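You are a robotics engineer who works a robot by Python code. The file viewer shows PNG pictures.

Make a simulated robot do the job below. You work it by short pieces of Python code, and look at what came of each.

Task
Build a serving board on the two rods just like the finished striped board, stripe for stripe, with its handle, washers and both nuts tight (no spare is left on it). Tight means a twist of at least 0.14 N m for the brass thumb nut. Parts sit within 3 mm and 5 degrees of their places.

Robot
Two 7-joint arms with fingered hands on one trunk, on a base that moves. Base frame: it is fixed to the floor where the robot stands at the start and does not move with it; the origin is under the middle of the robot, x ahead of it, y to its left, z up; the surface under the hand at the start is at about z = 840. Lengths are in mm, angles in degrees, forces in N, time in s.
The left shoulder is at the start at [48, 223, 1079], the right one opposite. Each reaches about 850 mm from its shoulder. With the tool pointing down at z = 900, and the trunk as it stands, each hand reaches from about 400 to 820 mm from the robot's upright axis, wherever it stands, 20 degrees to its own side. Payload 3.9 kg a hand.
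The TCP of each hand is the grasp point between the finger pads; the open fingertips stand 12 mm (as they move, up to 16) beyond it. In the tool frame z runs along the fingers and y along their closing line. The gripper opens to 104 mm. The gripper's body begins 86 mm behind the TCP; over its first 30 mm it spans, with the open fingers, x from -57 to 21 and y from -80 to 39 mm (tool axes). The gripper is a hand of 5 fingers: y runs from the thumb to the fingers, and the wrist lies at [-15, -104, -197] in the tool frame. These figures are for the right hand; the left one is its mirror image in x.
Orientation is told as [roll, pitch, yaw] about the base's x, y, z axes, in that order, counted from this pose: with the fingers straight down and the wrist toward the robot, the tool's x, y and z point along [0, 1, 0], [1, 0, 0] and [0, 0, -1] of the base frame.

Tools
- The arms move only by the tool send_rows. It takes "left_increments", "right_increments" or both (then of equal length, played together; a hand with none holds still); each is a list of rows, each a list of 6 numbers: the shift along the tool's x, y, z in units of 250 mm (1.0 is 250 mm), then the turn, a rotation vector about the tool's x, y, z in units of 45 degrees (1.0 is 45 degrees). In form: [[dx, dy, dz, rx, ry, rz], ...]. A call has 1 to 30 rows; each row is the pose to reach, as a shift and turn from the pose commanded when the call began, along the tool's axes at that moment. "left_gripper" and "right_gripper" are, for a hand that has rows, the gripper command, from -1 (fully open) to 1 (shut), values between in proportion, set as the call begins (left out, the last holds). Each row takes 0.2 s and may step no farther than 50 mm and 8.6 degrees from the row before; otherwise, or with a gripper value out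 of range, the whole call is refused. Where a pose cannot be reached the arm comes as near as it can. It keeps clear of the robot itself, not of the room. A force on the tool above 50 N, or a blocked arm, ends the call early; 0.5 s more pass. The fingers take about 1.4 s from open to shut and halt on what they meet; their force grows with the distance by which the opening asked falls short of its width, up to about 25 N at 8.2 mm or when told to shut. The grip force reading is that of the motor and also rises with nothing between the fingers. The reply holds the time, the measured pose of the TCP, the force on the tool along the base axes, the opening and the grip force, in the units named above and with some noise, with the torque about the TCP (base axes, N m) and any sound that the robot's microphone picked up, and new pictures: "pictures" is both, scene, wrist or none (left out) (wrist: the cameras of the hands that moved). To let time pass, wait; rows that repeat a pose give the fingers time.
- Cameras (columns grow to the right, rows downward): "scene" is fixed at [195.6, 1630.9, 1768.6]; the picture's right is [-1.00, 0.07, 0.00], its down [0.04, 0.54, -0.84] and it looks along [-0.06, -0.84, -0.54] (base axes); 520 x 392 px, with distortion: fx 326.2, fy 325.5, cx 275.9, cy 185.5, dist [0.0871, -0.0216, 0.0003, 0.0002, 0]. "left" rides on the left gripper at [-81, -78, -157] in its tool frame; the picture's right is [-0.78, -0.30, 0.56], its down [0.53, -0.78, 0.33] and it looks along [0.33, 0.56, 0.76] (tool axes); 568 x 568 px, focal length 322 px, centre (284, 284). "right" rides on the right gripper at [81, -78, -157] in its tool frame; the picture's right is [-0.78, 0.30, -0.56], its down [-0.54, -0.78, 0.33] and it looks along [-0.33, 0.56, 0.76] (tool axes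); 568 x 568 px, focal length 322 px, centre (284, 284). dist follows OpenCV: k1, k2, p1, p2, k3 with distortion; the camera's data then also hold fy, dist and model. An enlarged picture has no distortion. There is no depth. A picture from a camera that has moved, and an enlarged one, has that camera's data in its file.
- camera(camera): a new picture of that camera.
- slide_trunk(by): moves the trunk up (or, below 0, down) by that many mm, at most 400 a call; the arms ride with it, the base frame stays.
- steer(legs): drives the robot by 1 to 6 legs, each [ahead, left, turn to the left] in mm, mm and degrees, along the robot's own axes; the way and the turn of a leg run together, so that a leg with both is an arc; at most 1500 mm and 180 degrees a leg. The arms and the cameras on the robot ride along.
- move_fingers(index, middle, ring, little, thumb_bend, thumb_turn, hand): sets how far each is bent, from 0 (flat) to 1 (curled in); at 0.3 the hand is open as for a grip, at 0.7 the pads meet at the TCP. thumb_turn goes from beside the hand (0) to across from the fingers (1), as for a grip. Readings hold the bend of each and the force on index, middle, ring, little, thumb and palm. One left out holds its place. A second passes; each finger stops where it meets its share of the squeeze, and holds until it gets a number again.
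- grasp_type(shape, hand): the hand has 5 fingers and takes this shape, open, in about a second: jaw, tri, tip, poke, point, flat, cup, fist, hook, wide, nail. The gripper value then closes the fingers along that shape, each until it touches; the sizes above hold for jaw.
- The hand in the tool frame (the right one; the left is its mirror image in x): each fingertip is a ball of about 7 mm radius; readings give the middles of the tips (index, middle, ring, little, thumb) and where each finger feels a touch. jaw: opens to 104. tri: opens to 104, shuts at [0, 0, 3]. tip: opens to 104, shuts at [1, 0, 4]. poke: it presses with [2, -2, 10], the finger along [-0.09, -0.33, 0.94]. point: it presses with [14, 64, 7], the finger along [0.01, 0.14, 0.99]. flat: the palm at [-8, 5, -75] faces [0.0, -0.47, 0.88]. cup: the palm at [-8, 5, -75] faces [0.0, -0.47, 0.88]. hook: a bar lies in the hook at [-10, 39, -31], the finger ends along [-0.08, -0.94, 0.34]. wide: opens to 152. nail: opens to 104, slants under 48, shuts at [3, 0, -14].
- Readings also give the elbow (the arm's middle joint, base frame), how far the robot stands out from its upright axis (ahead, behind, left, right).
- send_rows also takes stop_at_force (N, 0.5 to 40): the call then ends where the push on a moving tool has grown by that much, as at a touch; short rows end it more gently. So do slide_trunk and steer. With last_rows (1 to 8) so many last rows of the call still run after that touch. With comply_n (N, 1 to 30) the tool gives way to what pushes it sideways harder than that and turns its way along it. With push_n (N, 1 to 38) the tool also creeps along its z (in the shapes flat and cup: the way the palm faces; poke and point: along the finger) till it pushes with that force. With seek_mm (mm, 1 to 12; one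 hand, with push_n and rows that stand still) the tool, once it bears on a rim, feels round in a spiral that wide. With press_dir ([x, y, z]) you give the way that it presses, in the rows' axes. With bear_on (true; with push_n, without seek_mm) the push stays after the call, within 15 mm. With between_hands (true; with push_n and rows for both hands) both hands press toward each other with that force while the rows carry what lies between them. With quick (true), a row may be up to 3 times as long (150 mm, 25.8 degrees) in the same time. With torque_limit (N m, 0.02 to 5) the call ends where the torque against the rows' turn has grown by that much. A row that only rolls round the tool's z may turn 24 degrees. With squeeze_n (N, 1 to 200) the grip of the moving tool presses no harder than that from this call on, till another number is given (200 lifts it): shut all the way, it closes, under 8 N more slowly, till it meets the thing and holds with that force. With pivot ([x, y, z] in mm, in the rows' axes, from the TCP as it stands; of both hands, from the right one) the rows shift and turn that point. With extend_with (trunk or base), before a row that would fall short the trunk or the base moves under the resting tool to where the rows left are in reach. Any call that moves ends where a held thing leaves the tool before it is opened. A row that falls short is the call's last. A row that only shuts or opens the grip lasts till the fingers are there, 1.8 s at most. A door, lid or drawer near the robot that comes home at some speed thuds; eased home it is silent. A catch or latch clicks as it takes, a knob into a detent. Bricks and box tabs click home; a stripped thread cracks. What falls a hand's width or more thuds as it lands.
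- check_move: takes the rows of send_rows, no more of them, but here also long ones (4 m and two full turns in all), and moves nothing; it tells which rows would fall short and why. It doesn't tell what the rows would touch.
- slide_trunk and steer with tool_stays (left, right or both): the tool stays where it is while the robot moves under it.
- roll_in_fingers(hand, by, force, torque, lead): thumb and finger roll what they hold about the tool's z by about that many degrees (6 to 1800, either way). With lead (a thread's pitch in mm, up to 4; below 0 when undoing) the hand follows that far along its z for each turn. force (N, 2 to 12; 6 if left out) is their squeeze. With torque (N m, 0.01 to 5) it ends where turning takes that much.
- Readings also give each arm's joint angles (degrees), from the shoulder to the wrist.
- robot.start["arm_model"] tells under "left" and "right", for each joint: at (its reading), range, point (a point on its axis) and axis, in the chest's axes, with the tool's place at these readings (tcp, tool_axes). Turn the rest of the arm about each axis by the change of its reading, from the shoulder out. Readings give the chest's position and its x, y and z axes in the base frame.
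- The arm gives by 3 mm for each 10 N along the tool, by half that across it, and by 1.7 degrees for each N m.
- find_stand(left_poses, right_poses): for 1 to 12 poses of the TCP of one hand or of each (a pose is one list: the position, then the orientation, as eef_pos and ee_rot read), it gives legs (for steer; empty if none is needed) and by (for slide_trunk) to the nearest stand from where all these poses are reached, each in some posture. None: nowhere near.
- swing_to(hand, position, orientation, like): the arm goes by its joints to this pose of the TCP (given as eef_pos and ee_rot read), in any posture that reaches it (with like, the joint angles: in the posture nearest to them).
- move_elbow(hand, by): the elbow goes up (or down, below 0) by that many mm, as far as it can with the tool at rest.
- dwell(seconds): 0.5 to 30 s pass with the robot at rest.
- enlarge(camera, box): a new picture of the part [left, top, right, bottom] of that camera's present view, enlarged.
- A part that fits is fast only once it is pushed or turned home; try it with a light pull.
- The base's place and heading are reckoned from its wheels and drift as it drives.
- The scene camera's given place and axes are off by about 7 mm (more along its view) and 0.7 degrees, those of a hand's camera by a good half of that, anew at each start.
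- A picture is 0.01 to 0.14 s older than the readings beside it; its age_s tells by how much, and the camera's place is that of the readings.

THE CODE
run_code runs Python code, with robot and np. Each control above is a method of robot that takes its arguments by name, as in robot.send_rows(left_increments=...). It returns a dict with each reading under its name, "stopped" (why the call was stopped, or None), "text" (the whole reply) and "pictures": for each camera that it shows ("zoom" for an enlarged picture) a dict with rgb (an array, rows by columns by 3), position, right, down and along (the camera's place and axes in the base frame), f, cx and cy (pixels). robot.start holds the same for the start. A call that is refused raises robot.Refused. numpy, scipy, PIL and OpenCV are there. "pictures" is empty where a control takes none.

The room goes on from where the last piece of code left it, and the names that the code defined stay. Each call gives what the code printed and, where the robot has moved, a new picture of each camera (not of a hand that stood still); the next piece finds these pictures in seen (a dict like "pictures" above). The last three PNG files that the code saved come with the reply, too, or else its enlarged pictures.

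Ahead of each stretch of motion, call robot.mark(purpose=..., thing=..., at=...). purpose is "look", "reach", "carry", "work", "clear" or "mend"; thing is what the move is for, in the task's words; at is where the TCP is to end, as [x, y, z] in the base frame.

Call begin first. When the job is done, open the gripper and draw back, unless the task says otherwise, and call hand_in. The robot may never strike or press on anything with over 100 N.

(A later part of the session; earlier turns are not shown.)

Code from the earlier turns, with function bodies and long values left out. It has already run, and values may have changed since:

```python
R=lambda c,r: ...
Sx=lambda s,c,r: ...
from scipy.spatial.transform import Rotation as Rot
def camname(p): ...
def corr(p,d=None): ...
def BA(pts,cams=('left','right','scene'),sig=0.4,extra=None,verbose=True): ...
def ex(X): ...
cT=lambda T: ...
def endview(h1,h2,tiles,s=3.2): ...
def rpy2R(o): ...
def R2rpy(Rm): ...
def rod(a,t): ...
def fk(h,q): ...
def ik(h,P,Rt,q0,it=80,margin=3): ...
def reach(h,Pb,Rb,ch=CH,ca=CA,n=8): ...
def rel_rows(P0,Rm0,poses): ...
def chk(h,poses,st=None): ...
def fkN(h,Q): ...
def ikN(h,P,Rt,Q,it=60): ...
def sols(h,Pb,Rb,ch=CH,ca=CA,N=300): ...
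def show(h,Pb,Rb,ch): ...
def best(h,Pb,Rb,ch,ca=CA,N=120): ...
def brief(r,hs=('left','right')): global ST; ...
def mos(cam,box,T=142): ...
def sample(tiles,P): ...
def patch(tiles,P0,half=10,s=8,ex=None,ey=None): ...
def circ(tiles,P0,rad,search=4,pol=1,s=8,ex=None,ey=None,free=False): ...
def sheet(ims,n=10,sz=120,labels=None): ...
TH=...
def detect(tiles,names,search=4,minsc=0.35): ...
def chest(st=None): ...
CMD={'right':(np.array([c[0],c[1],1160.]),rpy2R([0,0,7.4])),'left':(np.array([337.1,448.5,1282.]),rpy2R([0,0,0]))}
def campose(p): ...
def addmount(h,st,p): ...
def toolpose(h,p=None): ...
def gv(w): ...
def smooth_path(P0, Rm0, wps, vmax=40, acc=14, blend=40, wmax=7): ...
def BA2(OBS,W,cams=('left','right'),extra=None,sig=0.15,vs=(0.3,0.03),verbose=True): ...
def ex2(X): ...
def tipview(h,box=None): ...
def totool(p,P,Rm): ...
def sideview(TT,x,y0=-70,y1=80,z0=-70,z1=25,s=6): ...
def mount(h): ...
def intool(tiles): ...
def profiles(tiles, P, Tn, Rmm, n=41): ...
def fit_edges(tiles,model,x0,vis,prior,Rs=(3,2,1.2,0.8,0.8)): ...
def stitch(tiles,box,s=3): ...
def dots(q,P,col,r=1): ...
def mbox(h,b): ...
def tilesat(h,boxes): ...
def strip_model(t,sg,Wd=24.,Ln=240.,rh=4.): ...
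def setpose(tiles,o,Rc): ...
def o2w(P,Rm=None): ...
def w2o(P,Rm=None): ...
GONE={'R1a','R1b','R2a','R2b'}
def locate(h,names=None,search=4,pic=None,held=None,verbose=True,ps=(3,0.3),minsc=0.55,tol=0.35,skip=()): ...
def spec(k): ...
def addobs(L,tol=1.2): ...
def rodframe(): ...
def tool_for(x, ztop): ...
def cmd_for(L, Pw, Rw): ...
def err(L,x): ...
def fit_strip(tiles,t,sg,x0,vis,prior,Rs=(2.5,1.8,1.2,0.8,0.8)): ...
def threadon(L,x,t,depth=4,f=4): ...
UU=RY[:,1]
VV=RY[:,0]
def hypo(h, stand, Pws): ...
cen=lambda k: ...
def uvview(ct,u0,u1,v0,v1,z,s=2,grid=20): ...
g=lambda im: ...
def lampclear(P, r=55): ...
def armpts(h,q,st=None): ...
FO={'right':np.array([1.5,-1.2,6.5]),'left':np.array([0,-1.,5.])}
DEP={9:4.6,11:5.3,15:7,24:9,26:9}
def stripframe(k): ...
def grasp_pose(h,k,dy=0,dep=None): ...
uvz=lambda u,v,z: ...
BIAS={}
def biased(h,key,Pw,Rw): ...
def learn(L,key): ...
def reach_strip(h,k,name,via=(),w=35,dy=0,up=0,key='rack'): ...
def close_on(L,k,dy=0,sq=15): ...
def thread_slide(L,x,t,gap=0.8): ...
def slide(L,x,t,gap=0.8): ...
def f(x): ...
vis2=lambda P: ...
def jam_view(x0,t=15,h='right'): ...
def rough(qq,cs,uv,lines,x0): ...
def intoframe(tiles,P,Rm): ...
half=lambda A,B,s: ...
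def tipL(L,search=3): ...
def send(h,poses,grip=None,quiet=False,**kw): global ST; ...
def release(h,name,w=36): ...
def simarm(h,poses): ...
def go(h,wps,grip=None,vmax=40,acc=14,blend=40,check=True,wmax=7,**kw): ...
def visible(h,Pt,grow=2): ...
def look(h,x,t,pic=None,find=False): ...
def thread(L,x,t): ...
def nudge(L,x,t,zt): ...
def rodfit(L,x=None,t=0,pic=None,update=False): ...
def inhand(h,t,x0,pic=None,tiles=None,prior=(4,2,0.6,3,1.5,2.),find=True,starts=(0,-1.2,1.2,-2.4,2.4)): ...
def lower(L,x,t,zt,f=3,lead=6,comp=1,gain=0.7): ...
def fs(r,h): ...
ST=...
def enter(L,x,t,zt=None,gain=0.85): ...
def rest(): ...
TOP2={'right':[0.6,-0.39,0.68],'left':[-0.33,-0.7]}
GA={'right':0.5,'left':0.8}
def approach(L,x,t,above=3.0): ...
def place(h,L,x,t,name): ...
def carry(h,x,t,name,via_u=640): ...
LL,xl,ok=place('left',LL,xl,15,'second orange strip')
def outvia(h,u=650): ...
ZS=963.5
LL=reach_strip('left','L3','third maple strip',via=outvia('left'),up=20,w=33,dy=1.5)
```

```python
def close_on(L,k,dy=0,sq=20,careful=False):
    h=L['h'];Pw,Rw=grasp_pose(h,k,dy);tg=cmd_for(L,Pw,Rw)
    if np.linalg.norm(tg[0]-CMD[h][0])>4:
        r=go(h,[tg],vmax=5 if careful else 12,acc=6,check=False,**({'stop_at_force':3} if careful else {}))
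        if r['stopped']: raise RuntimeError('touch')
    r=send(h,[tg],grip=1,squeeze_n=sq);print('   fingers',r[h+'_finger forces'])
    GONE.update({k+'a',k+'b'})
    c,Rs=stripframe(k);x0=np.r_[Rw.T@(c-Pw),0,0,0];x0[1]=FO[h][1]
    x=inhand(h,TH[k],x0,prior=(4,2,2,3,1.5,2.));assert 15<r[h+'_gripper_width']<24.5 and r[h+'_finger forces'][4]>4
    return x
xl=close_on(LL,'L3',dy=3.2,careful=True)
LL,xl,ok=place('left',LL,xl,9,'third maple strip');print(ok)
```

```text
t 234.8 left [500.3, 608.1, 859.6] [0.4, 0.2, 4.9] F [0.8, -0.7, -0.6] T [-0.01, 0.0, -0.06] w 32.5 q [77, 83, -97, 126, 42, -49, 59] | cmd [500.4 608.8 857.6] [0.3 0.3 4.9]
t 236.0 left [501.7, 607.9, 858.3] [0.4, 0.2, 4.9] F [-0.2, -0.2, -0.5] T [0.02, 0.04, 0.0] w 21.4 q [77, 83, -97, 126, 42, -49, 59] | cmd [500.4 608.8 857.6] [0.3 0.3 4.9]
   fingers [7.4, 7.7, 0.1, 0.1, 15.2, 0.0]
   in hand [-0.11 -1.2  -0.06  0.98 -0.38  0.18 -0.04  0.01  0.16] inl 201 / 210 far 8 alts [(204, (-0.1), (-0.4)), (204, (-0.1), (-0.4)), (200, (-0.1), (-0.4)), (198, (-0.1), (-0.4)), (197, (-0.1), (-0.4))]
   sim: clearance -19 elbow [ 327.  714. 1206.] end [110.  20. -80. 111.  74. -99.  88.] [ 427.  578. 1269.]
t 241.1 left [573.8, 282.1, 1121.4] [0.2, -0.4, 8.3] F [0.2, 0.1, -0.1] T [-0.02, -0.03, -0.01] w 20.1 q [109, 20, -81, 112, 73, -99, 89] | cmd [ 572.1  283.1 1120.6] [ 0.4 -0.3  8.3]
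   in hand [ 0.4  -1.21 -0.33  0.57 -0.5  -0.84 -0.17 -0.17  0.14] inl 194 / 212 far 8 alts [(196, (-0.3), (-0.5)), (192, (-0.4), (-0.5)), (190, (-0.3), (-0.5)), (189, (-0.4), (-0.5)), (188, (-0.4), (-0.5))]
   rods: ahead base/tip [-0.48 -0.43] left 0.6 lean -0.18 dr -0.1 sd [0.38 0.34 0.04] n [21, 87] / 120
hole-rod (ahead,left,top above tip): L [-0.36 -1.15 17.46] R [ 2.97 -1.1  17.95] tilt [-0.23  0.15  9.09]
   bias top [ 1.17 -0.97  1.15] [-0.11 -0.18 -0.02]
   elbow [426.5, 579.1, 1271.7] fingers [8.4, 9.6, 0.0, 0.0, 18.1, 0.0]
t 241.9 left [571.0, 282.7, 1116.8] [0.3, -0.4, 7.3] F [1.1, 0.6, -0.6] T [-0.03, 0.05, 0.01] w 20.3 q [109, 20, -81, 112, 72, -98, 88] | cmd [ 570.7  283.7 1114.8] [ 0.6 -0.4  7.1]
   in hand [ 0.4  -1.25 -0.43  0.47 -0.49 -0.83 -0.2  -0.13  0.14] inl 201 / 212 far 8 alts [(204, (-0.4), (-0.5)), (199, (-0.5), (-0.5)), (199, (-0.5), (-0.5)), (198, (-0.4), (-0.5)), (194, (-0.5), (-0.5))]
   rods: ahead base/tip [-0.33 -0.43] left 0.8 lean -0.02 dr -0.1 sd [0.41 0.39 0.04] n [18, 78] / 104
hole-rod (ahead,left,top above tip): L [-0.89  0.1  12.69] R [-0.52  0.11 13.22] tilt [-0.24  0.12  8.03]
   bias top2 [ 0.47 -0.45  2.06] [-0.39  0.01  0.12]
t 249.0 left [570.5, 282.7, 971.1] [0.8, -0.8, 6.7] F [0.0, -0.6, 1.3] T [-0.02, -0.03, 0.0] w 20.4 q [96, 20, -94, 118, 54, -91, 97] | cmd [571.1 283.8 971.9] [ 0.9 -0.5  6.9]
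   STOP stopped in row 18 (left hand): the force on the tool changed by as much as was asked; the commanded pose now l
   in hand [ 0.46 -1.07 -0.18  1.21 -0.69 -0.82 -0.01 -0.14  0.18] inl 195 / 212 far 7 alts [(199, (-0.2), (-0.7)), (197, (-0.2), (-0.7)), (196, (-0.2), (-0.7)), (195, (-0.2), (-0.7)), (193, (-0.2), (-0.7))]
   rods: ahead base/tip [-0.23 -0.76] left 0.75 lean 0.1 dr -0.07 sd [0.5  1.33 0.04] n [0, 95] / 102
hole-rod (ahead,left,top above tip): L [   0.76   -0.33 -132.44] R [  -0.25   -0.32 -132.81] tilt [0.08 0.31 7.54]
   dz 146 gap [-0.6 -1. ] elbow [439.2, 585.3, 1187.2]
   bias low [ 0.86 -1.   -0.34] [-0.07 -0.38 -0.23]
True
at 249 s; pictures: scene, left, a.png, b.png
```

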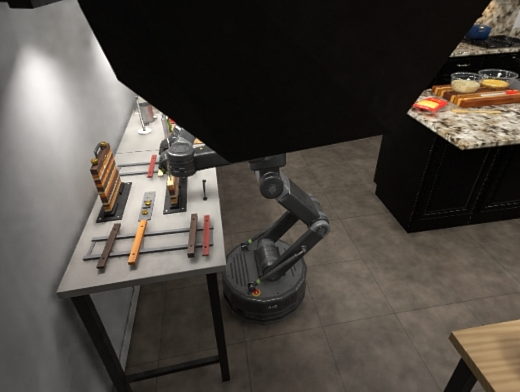

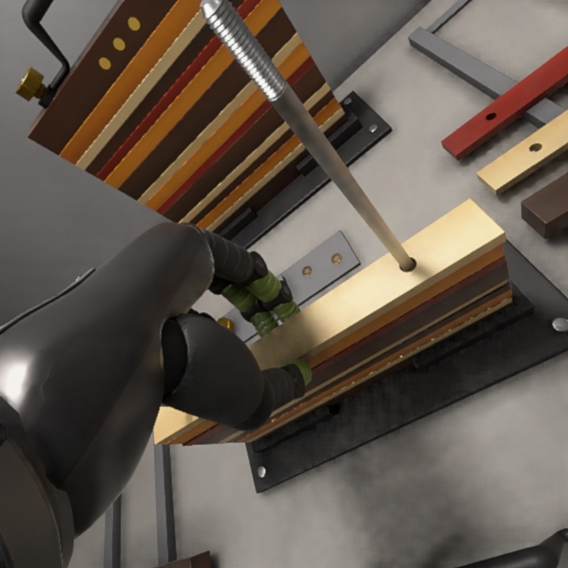

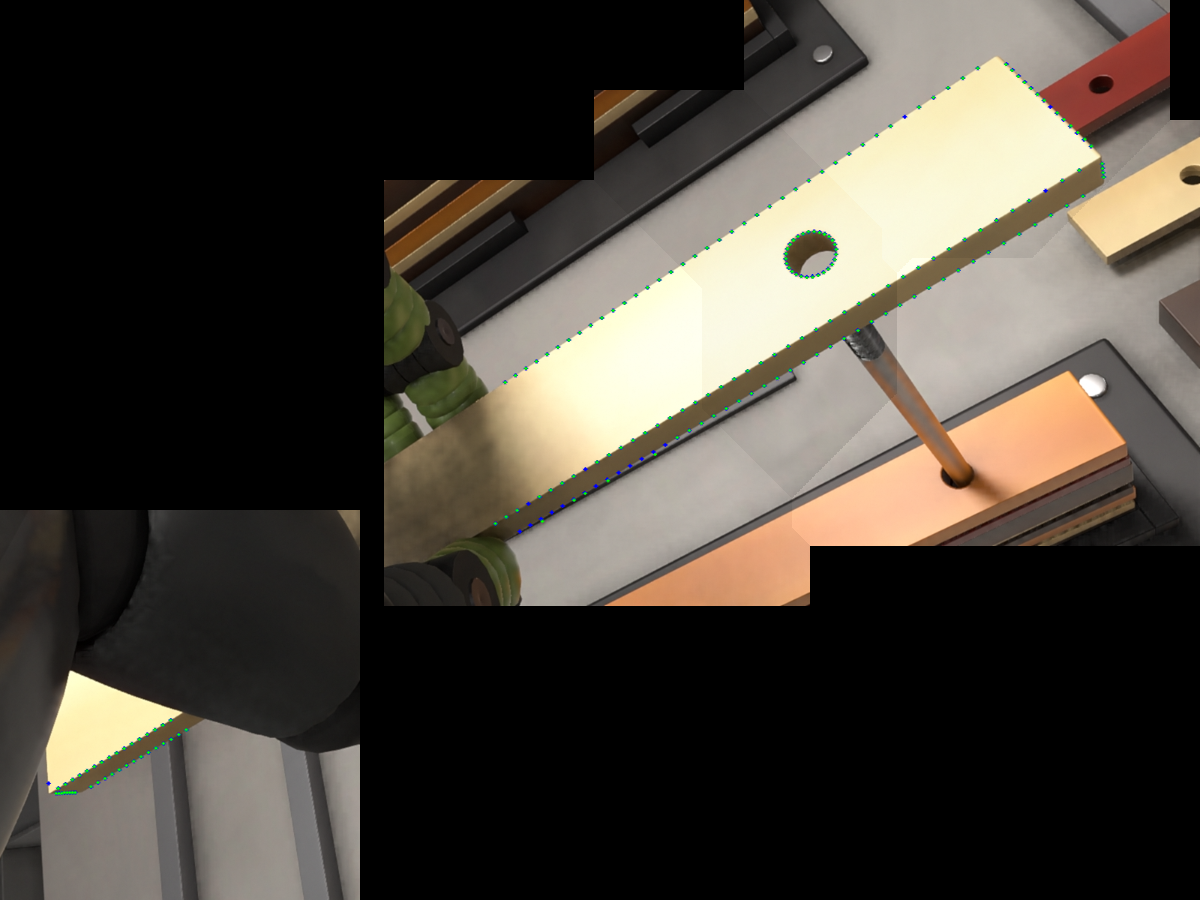

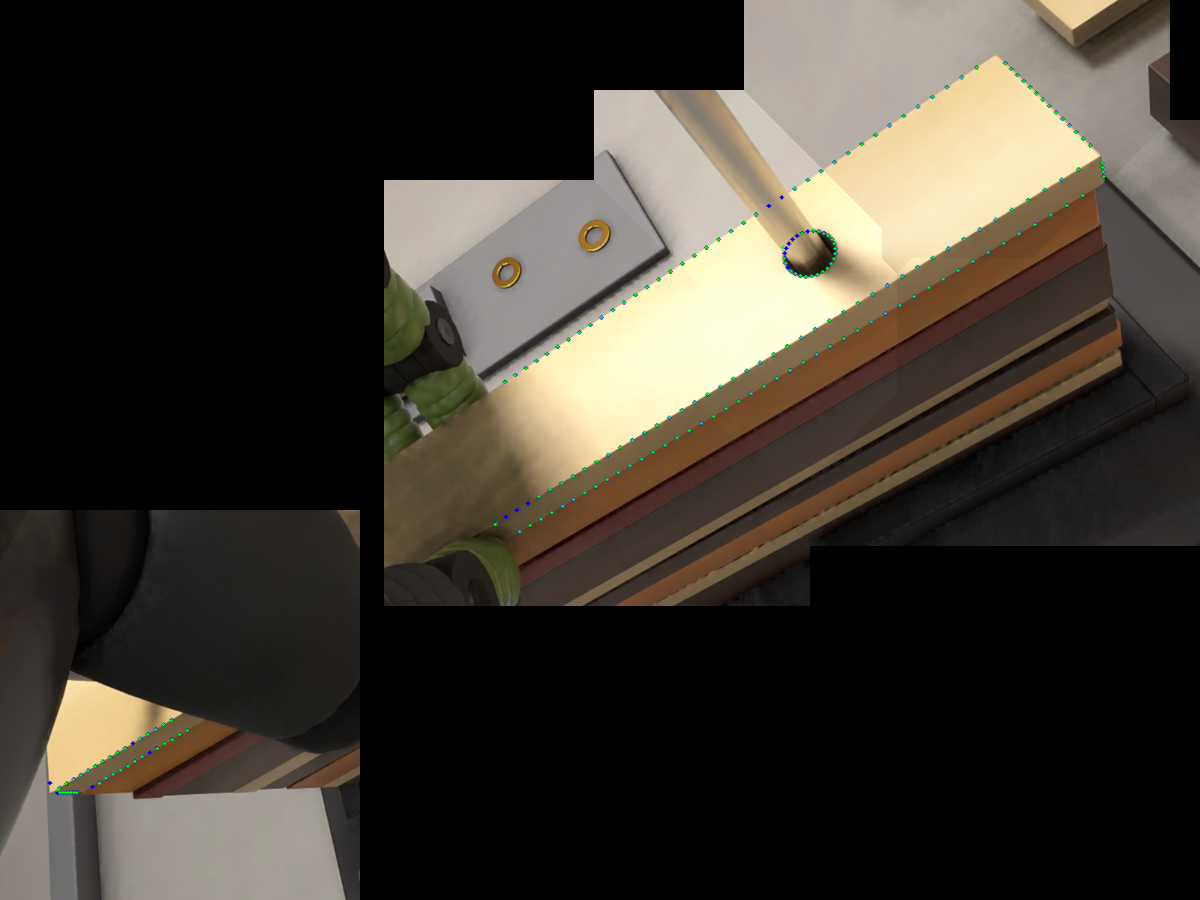

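```python
release('left','third maple strip');ZS=972.0
LL=reach_strip('left','L6','third orange strip',via=outvia('left',u=690),up=20)
LR=locate('right')
xh=close_on(LR,'R4',dy=1,careful=True)
LR,xh,ok=place('right',LR,xh,24,'second thick brown strip');print(ok)
```

```text
released 35.9 250.6 [0.2, -0.1, 0.3]
   sim: clearance -15 elbow [ 335.  708. 1208.] end [ 80.  61. -90.  96.  59. -50.  42.] [ 274.  742. 1138.]
t 256.0 left [653.8, 620.3, 881.2] [0.1, 0.3, 5.0] F [-0.4, -0.3, 0.1] T [0.01, 0.01, 0.03] w 34.8 q [80, 61, -90, 96, 59, -50, 43] | cmd [652.7 621.8 882.3] [0.3 0.3 4.9]
left located: tool [652.57 620.52 882.19] [0.18 0.39 4.94] shift [-0.4   0.95  0.18] [ 0.    0.   -0.04] n 2 sd [0.26 0.28 0.49 0.08 0.08 0.07] rms 0.03 out []
   bias rack [ 0.06  0.28 -0.14] [-0.16  0.07  0.03]
   off (ahead,left,up) [-0.06  0.72 18.44] elbow [274.5, 744.0, 1137.5]
right located: tool [643.97   1.67 890.44] [-0.1   0.01  7.65] shift [ 0.57 -1.72  0.81] [0.03 0.03 0.  ] n 6 sd [0.21 0.24 0.19 0.05 0.07 0.03] rms 0.04 out []
t 257.4 right [644.7, 3.0, 872.2] [-0.2, 0.0, 7.6] F [1.1, 0.4, 0.8] T [0.01, 0.0, 0.0] w 30.2 q [97, 67, -116, 120, 43, -53, 73] | cmd [643.1   4.  874. ] [-0.  -0.1  7.4]
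t 258.8 right [644.8, 3.0, 872.1] [-0.2, 0.0, 7.6] F [0.3, -0.7, -0.2] T [0.01, -0.01, 0.02] w 20.5 q [97, 67, -116, 120, 43, -53, 73] | cmd [643.1   4.  874. ] [-0.  -0.1  7.4]
   fingers [8.8, 8.6, 0.0, 0.0, 17.4, 0.0]
   in hand [ 1.28  0.04 -2.72  0.62 -0.13  0.99 -0.16  0.2   0.16] inl 217 / 234 far 18 alts [(224, (-2.7), (-0.1)), (221, (-2.7), (-0.2)), (220, (-2.7), (-0.1)), (220, (-2.7), (-0.2)), (213, (-2.7), (-0.1))]
t 263.7 right [571.1, 283.6, 1129.0] [0.0, -0.2, 8.6] F [-0.2, -0.8, -1.3] T [0.02, -0.01, -0.01] w 19.9 q [126, 20, -96, 110, 84, -84, 91] | cmd [ 572.1  283.4 1132.4] [-0.1 -0.3  8.2]
   in hand [ 1.43  0.23 -2.54  0.59  0.68  0.52 -0.1   0.    0.34] inl 221 / 234 far 21 alts [(236, (-2.5), (0.7)), (232, (-2.6), (0.7)), (229, (-2.6), (0.7)), (227, (-2.6), (0.7)), (224, (-2.6), (0.6))]
   rods: ahead base/tip [-0.37 -0.24] left 0.68 lean 0.0 dr -0.08 sd [0.45 0.39 0.04] n [70, 12] / 94
hole-rod (ahead,left,top above tip): L [ 0.02  1.8  29.38] R [ 0.34  1.82 27.6 ] tilt [0.58 0.44 8.02]
   bias top [-1.55  0.27 -2.12] [0.01 0.13 0.33]
   elbow [483.4, -54.0, 1343.1] fingers [8.4, 8.6, 0.0, 0.1, 17.1, 0.1]
t 264.2 right [571.3, 281.7, 1128.4] [-0.9, -0.6, 8.6] F [0.5, -0.1, -1.4] T [0.03, 0.01, 0.02] w 19.9 q [126, 20, -97, 111, 84, -84, 91] | cmd [ 572.2  281.6 1130.9] [-0.7 -0.7  8.1]
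   in hand [ 1.43  0.22 -2.56  0.55  0.65  0.52 -0.11  0.05  0.31] inl 218 / 233 far 20 alts [(233, (-2.6), (0.6)), (231, (-2.6), (0.7)), (228, (-2.5), (0.6)), (228, (-2.6), (0.7)), (223, (-2.6), (0.6))]
   rods: ahead base/tip [-0.58  0.11] left 0.69 lean -0.04 dr -0.09 sd [0.51 0.43 0.04] n [63, 15] / 92
hole-rod (ahead,left,top above tip): L [-0.23 -0.22 26.81] R [ 0.12 -0.21 27.02] tilt [-0.13  0.1   8.03]
   bias top2 [-1.54  0.07 -2.17] [-0.11  0.27  0.46]
t 266.9 right [571.4, 282.8, 1094.9] [-0.5, -0.4, 8.5] F [0.2, -0.1, 0.7] T [0.07, 0.01, -0.03] w 19.2 q [124, 20, -100, 113, 80, -82, 94] | cmd [ 572.1  281.9 1095.7] [-0.6 -0.8  8. ]
   STOP stopped in row 8 (right hand): the force on the tool changed by as much as was asked; the commanded pose now l
   in hand [ 0.68 -0.25 -2.51  0.27  5.39  0.23 -0.1  -0.17  0.43] inl 230 / 246 far 28 alts [(248, (-2.5), (5.4)), (247, (-2.5), (5.4)), (247, (-2.5), (5.4)), (244, (-2.5), (5.4)), (225, (-2.0), (5.1))]
   rods: ahead base/tip [-0.3   0.06] left 0.69 lean 0.02 dr -0.08 sd [0.5  1.53 0.06] n [44, 0] / 52
hole-rod (ahead,left,top above tip): L [-0.82 -1.49  0.94] R [  0.28  -0.93 -12.47] tilt [ 4.76 -0.18  8.28]
   dz 138 gap [109.3  95.9] elbow [485.4, -48.1, 1332.7]
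   bias low [-1.22 -0.45  0.36] [-0.1   0.36  0.54]
False
at 267 s; pictures: scene, right, left, a.png, b.png
```

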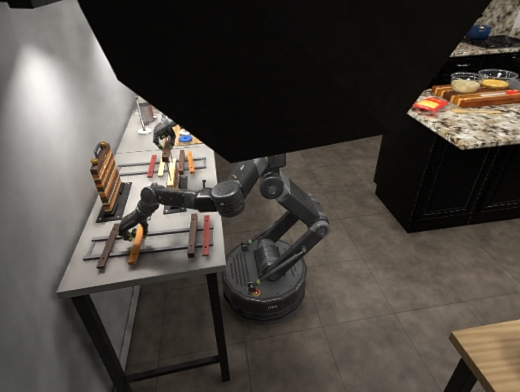

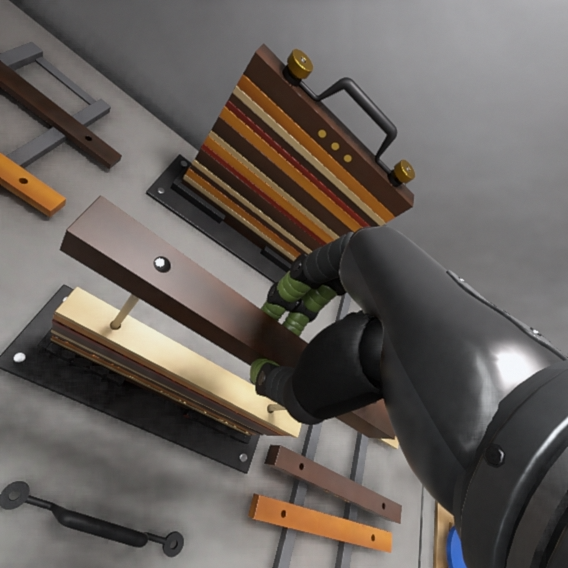

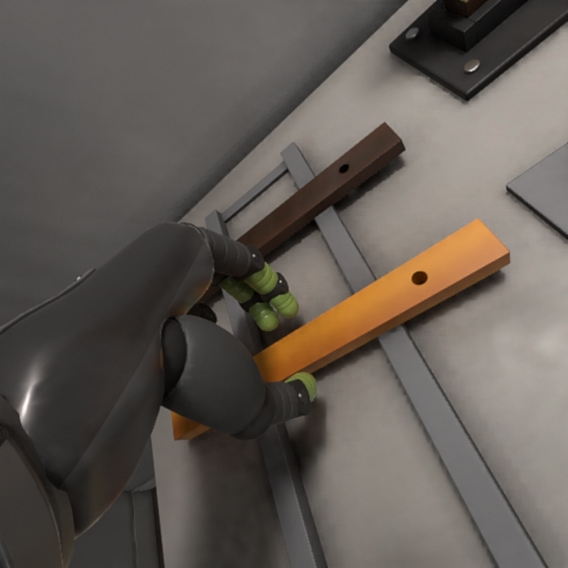

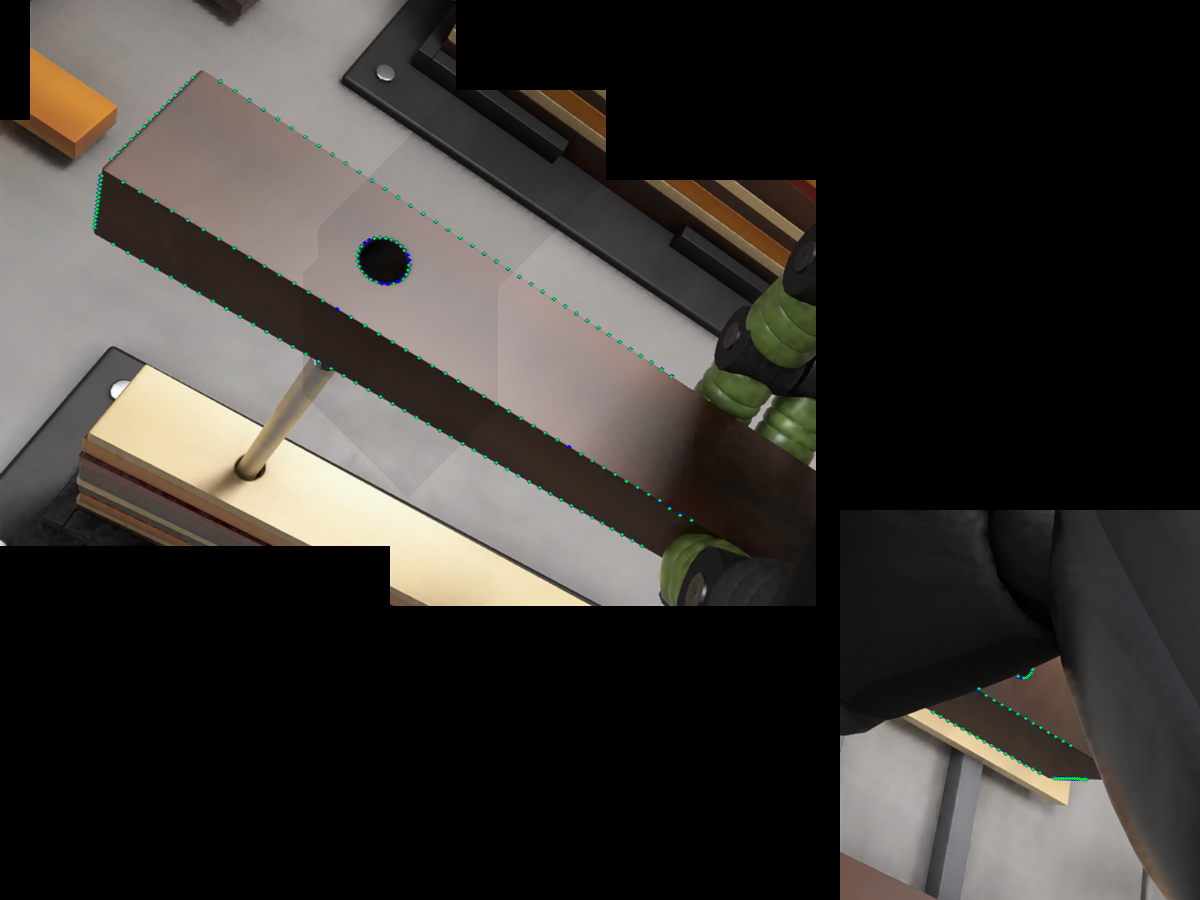

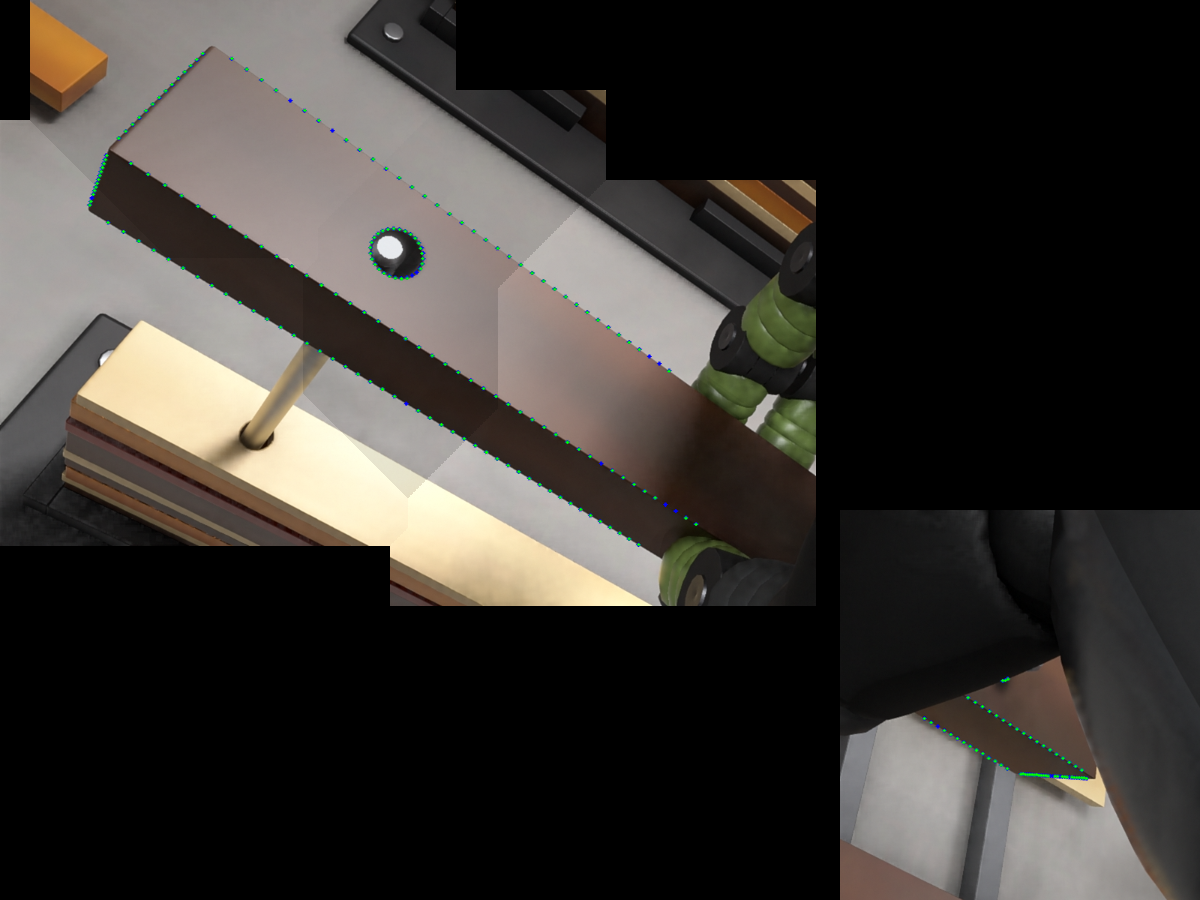

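```python
robot.mark(purpose='mend',thing='second thick brown strip, skewed on the rods',at=(CMD['right'][0]+[0,0,6]).round(1).tolist())
P0,Rc=CMD['right'];Rn=Rot.from_rotvec(np.radians(-1.0)*UU).as_matrix()@Rc
r=send('right',smooth_path(P0,Rc,[(P0+[0,0,6.5]+0.6*VV,Rn)],vmax=2.5,acc=3),stop_at_force=5)
xh[4]=2.0;LR,xh,e=look('right',xh,24,pic='b.png',find=True);learn(LR,'low')
```

```text
t 268.1 right [572.3, 282.5, 1097.9] [-1.3, -0.7, 8.0] F [0.5, 0.2, -0.8] T [0.06, 0.0, 0.02] w 18.8 q [124, 19, -100, 113, 80, -83, 95] | cmd [ 572.   282.1 1097.8] [-0.9 -0.8  8. ]
   STOP stopped in row 4 (right hand): the force on the tool changed by as much as was asked; the commanded pose now l
   in hand [ 0.67 -0.26 -2.34  0.69  5.32 -0.18 -0.11 -0.23  0.46] inl 227 / 241 far 26 alts [(245, (-2.3), (5.3)), (237, (-2.3), (5.3)), (236, (-2.3), (5.3)), (234, (-2.3), (5.3)), (231, (-2.2), (5.2))]
   rods: ahead base/tip [-0.32  0.12] left 0.67 lean 0.01 dr -0.08 sd [0.5  1.56 0.07] n [44, 0] / 52
hole-rod (ahead,left,top above tip): L [-0.76 -1.24  1.19] R [  0.12  -0.83 -10.33] tilt [4.08 0.02 8.22]
   bias low [-1.25 -0.5  -0.33] [-0.36  0.12  0.05]
at 268 s; pictures: scene, b.png
```

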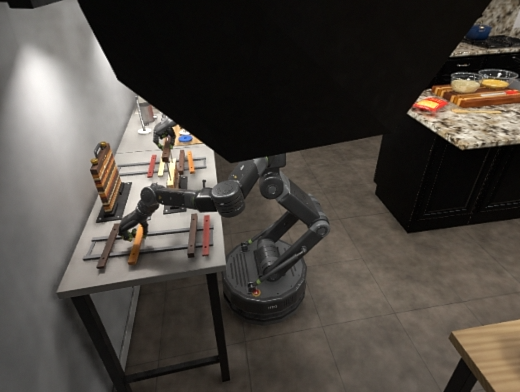

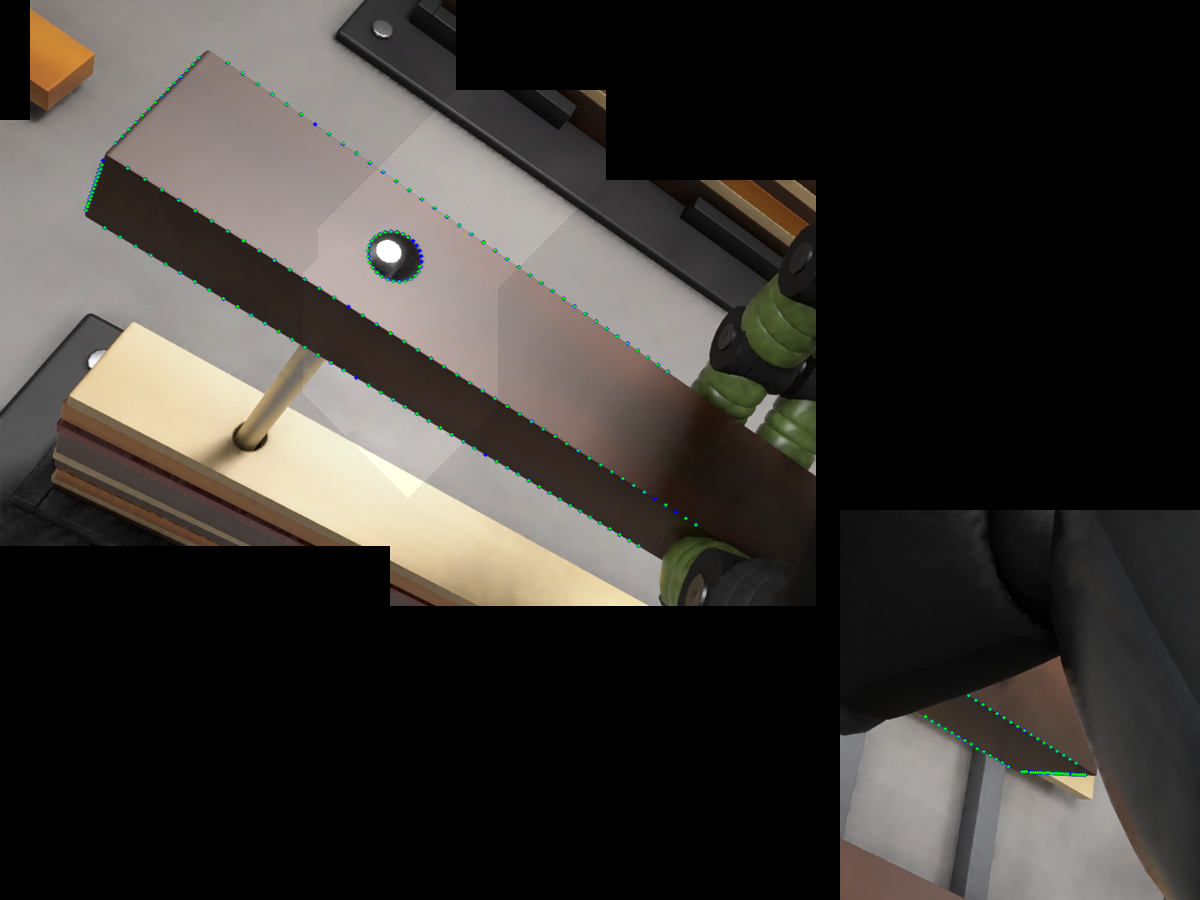

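```python
robot.mark(purpose='mend',thing='second thick brown strip, skewed on the rods',at=CMD['right'][0].round(1).tolist())
Pw,Rw=tool_for(xh,1104.3-4.0);a=cmd_for(LR,Pw+0.2*VV,Rw)
r=send('right',smooth_path(*CMD['right'],[a],vmax=1.5,acc=2,wmax=1.0),stop_at_force=6)
LR,xh,e=look('right',xh,24,pic='b.png',find=True);learn(LR,'low')
```

```text
t 269.5 right [572.8, 282.3, 1097.4] [-5.6, -0.5, 7.8] F [-0.6, -2.4, 0.3] T [0.08, 0.02, -0.03] w 18.4 q [125, 16, -100, 111, 81, -86, 93] | cmd [ 572.2  283.2 1098.4] [-5.  -0.9  7.7]
   in hand [-0.08 -0.35 -2.01  0.55  9.59 -0.31 -0.12 -0.27  0.45] inl 235 / 247 far 34 alts [(260, (-2.0), (9.6)), (259, (-2.0), (9.6)), (257, (-2.0), (9.6)), (254, (-2.0), (9.6)), (253, (-1.9), (9.5))]
   rods: ahead base/tip [-0.39  0.51] left 0.61 lean 0.03 dr -0.03 sd [0.5  1.26 0.19] n [50, 0] / 54
hole-rod (ahead,left,top above tip): L [-0.91 -0.93  0.96] R [  0.05  -0.52 -10.47] tilt [ 4.05 -0.14  8.23]
   bias low [-1.55 -0.76 -0.77] [-0.58  0.09  0.21]
at 269 s; pictures: scene, right, b.png
```

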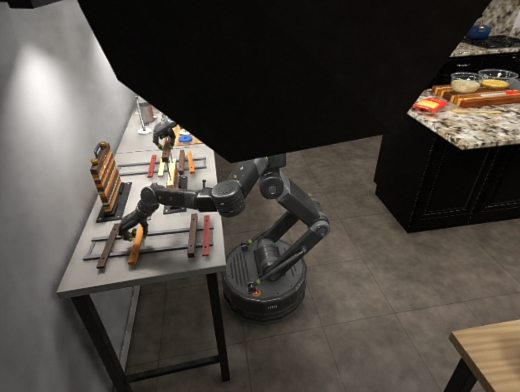

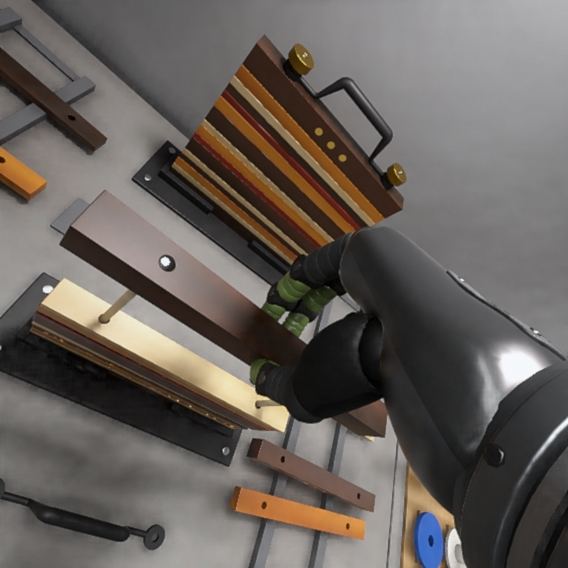

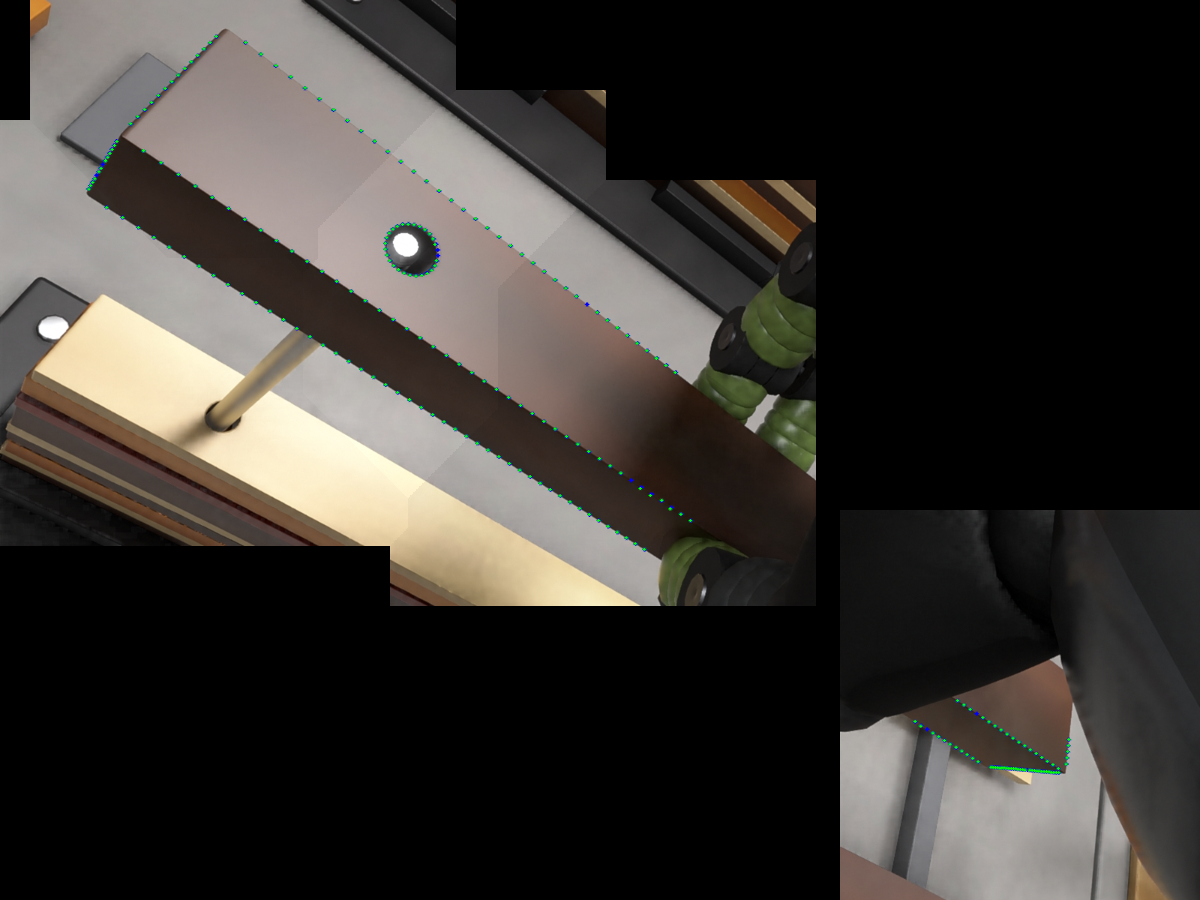

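```python
P0,Rc=CMD['right'];robot.mark(purpose='mend',thing='second thick brown strip, skewed on the rods',at=(P0-[0,0,6]).round(1).tolist())
r=send('right',smooth_path(P0,Rc,[(P0-[0,0,6.0],Rc)],vmax=1.2,acc=2),stop_at_force=9)
xh[4]=7.5;LR,xh,e=look('right',xh,24,pic='b.png',find=True);learn(LR,'low')
```

```text
t 271.0 right [572.2, 282.7, 1091.5] [-5.7, -0.6, 8.0] F [0.9, -0.6, -0.3] T [0.02, 0.0, -0.02] w 18.3 q [124, 16, -101, 111, 81, -85, 93] | cmd [ 572.2  283.2 1092.4] [-5.  -0.9  7.7]
   in hand [ 0.92 -0.45 -2.21  0.02  5.24  0.74 -0.14 -0.11  0.42] inl 228 / 251 far 33 alts [(252, (-2.2), (5.2)), (252, (-2.2), (5.2)), (250, (-2.2), (5.2)), (250, (-2.2), (5.2)), (249, (-2.2), (5.2))]
   rods: ahead base/tip [-0.29 -0.49] left 0.42 lean 0.01 dr -0.03 sd [0.48 0.91 0.16] n [49, 0] / 54
hole-rod (ahead,left,top above tip): L [  0.46   0.07 -11.98] R [ -1.39   0.1  -10.91] tilt [-0.43 -0.68  7.24]
   bias low [-1.45 -1.15 -1.56] [-0.72  0.11  0.27]
at 271 s; pictures: scene, right, b.png
```

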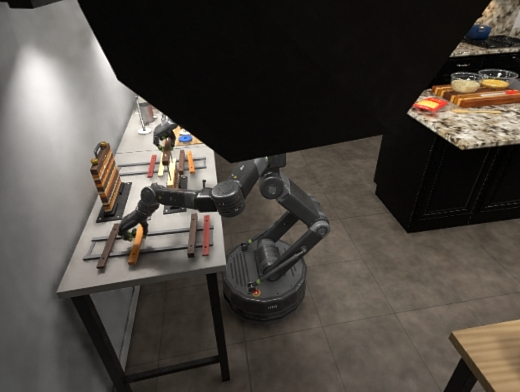

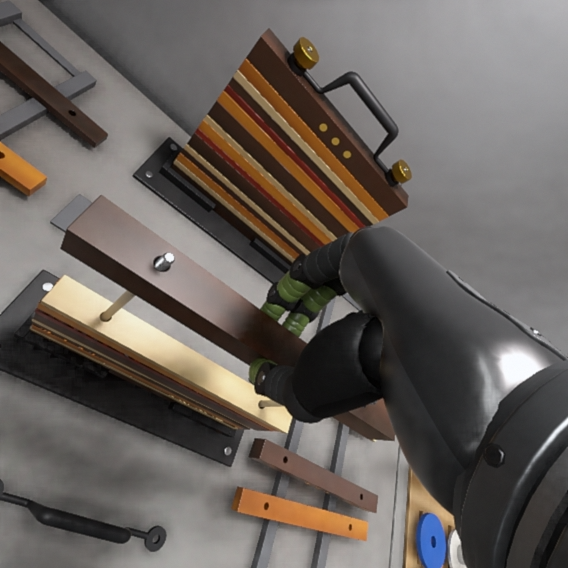

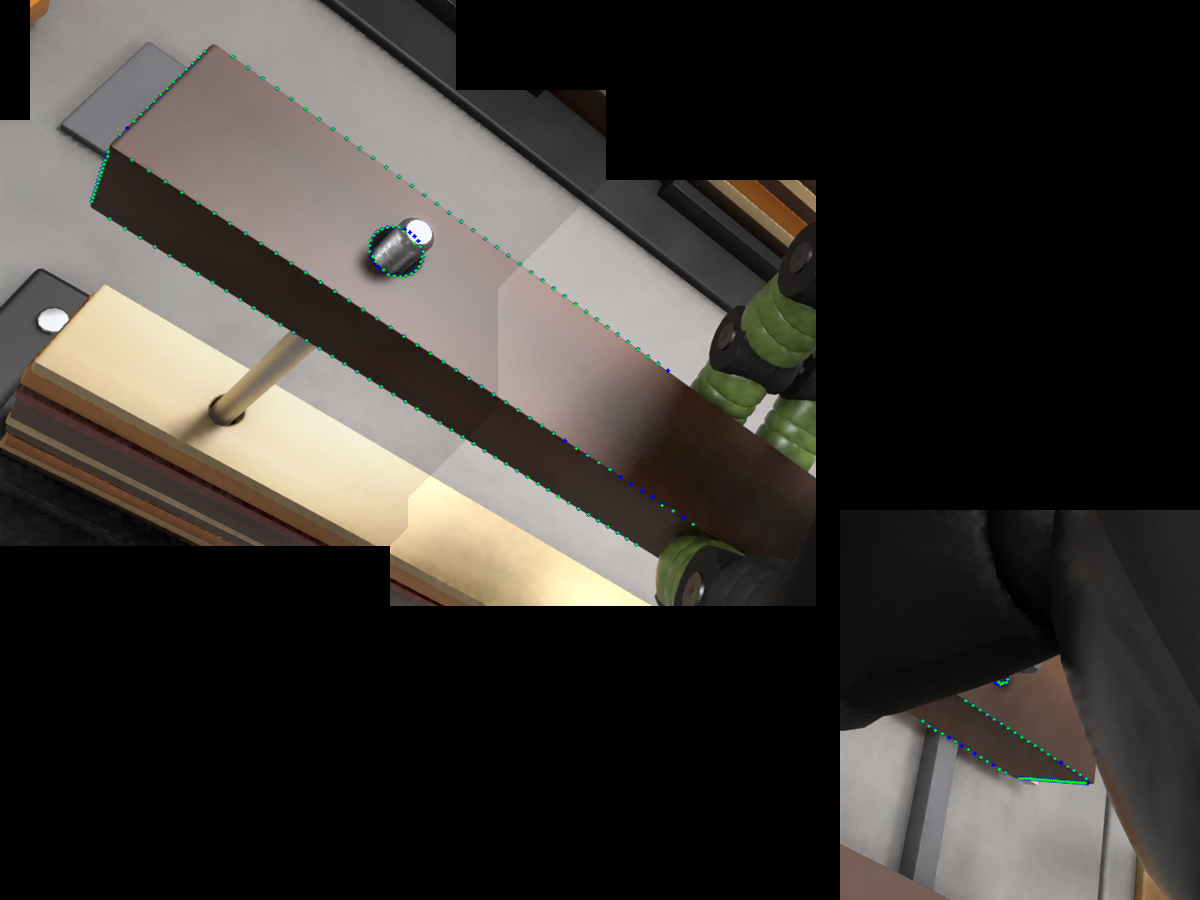

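```python
def resync(L,keepP=True):
    h=L['h'];CMD[h]=(CMD[h][0],w2o(L['P'],L['R'])[1])
    for k in list(BIAS):
        if k[0]==h:BIAS[k]=(BIAS[k][0],np.eye(3))
resync(LR)
robot.mark(purpose='carry',thing='second thick brown strip',at=w2o(tool_for(xh,ZS+24)[0]).round(1).tolist())
LR,xh,e=lower(LR,xh,24,ZS+24-3,gain=0.9,lead=4)
```

```text
t 276.1 right [571.4, 283.4, 993.7] [-5.1, 0.0, 8.5] F [0.1, -1.1, 0.6] T [-0.02, -0.05, -0.01] w 18.7 q [115, 14, -108, 115, 68, -81, 102] | cmd [572.3 283.5 994. ] [-5.2  0.   8.6]
   STOP stopped in row 12 (right hand): the force on the tool changed by as much as was asked; the commanded pose now 
   in hand [ 0.6  -0.59 -2.48 -0.23  5.    0.81 -0.19  0.11  0.45] inl 226 / 251 far 34 alts [(253, (-2.5), (5.0)), (249, (-2.5), (5.0)), (248, (-2.5), (5.0)), (248, (-2.5), (5.0)), (245, (-2.5), (5.0))]
   rods: ahead base/tip [-0.22 -1.49] left 0.59 lean -0.06 dr -0.05 sd [0.49 1.03 0.18] n [74, 0] / 84
hole-rod (ahead,left,top above tip): L [  -0.04    0.89 -107.79] R [  -0.74    0.9  -107.76] tilt [-0.06 -0.36  7.65]
   dz 100.0 gap [0.6 0.6] elbow [514.0, -15.1, 1288.4]
   bias low [-1.55 -0.19  0.13] [ 0.19 -0.08 -0.19]
at 276 s; pictures: scene, right, b.png
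```

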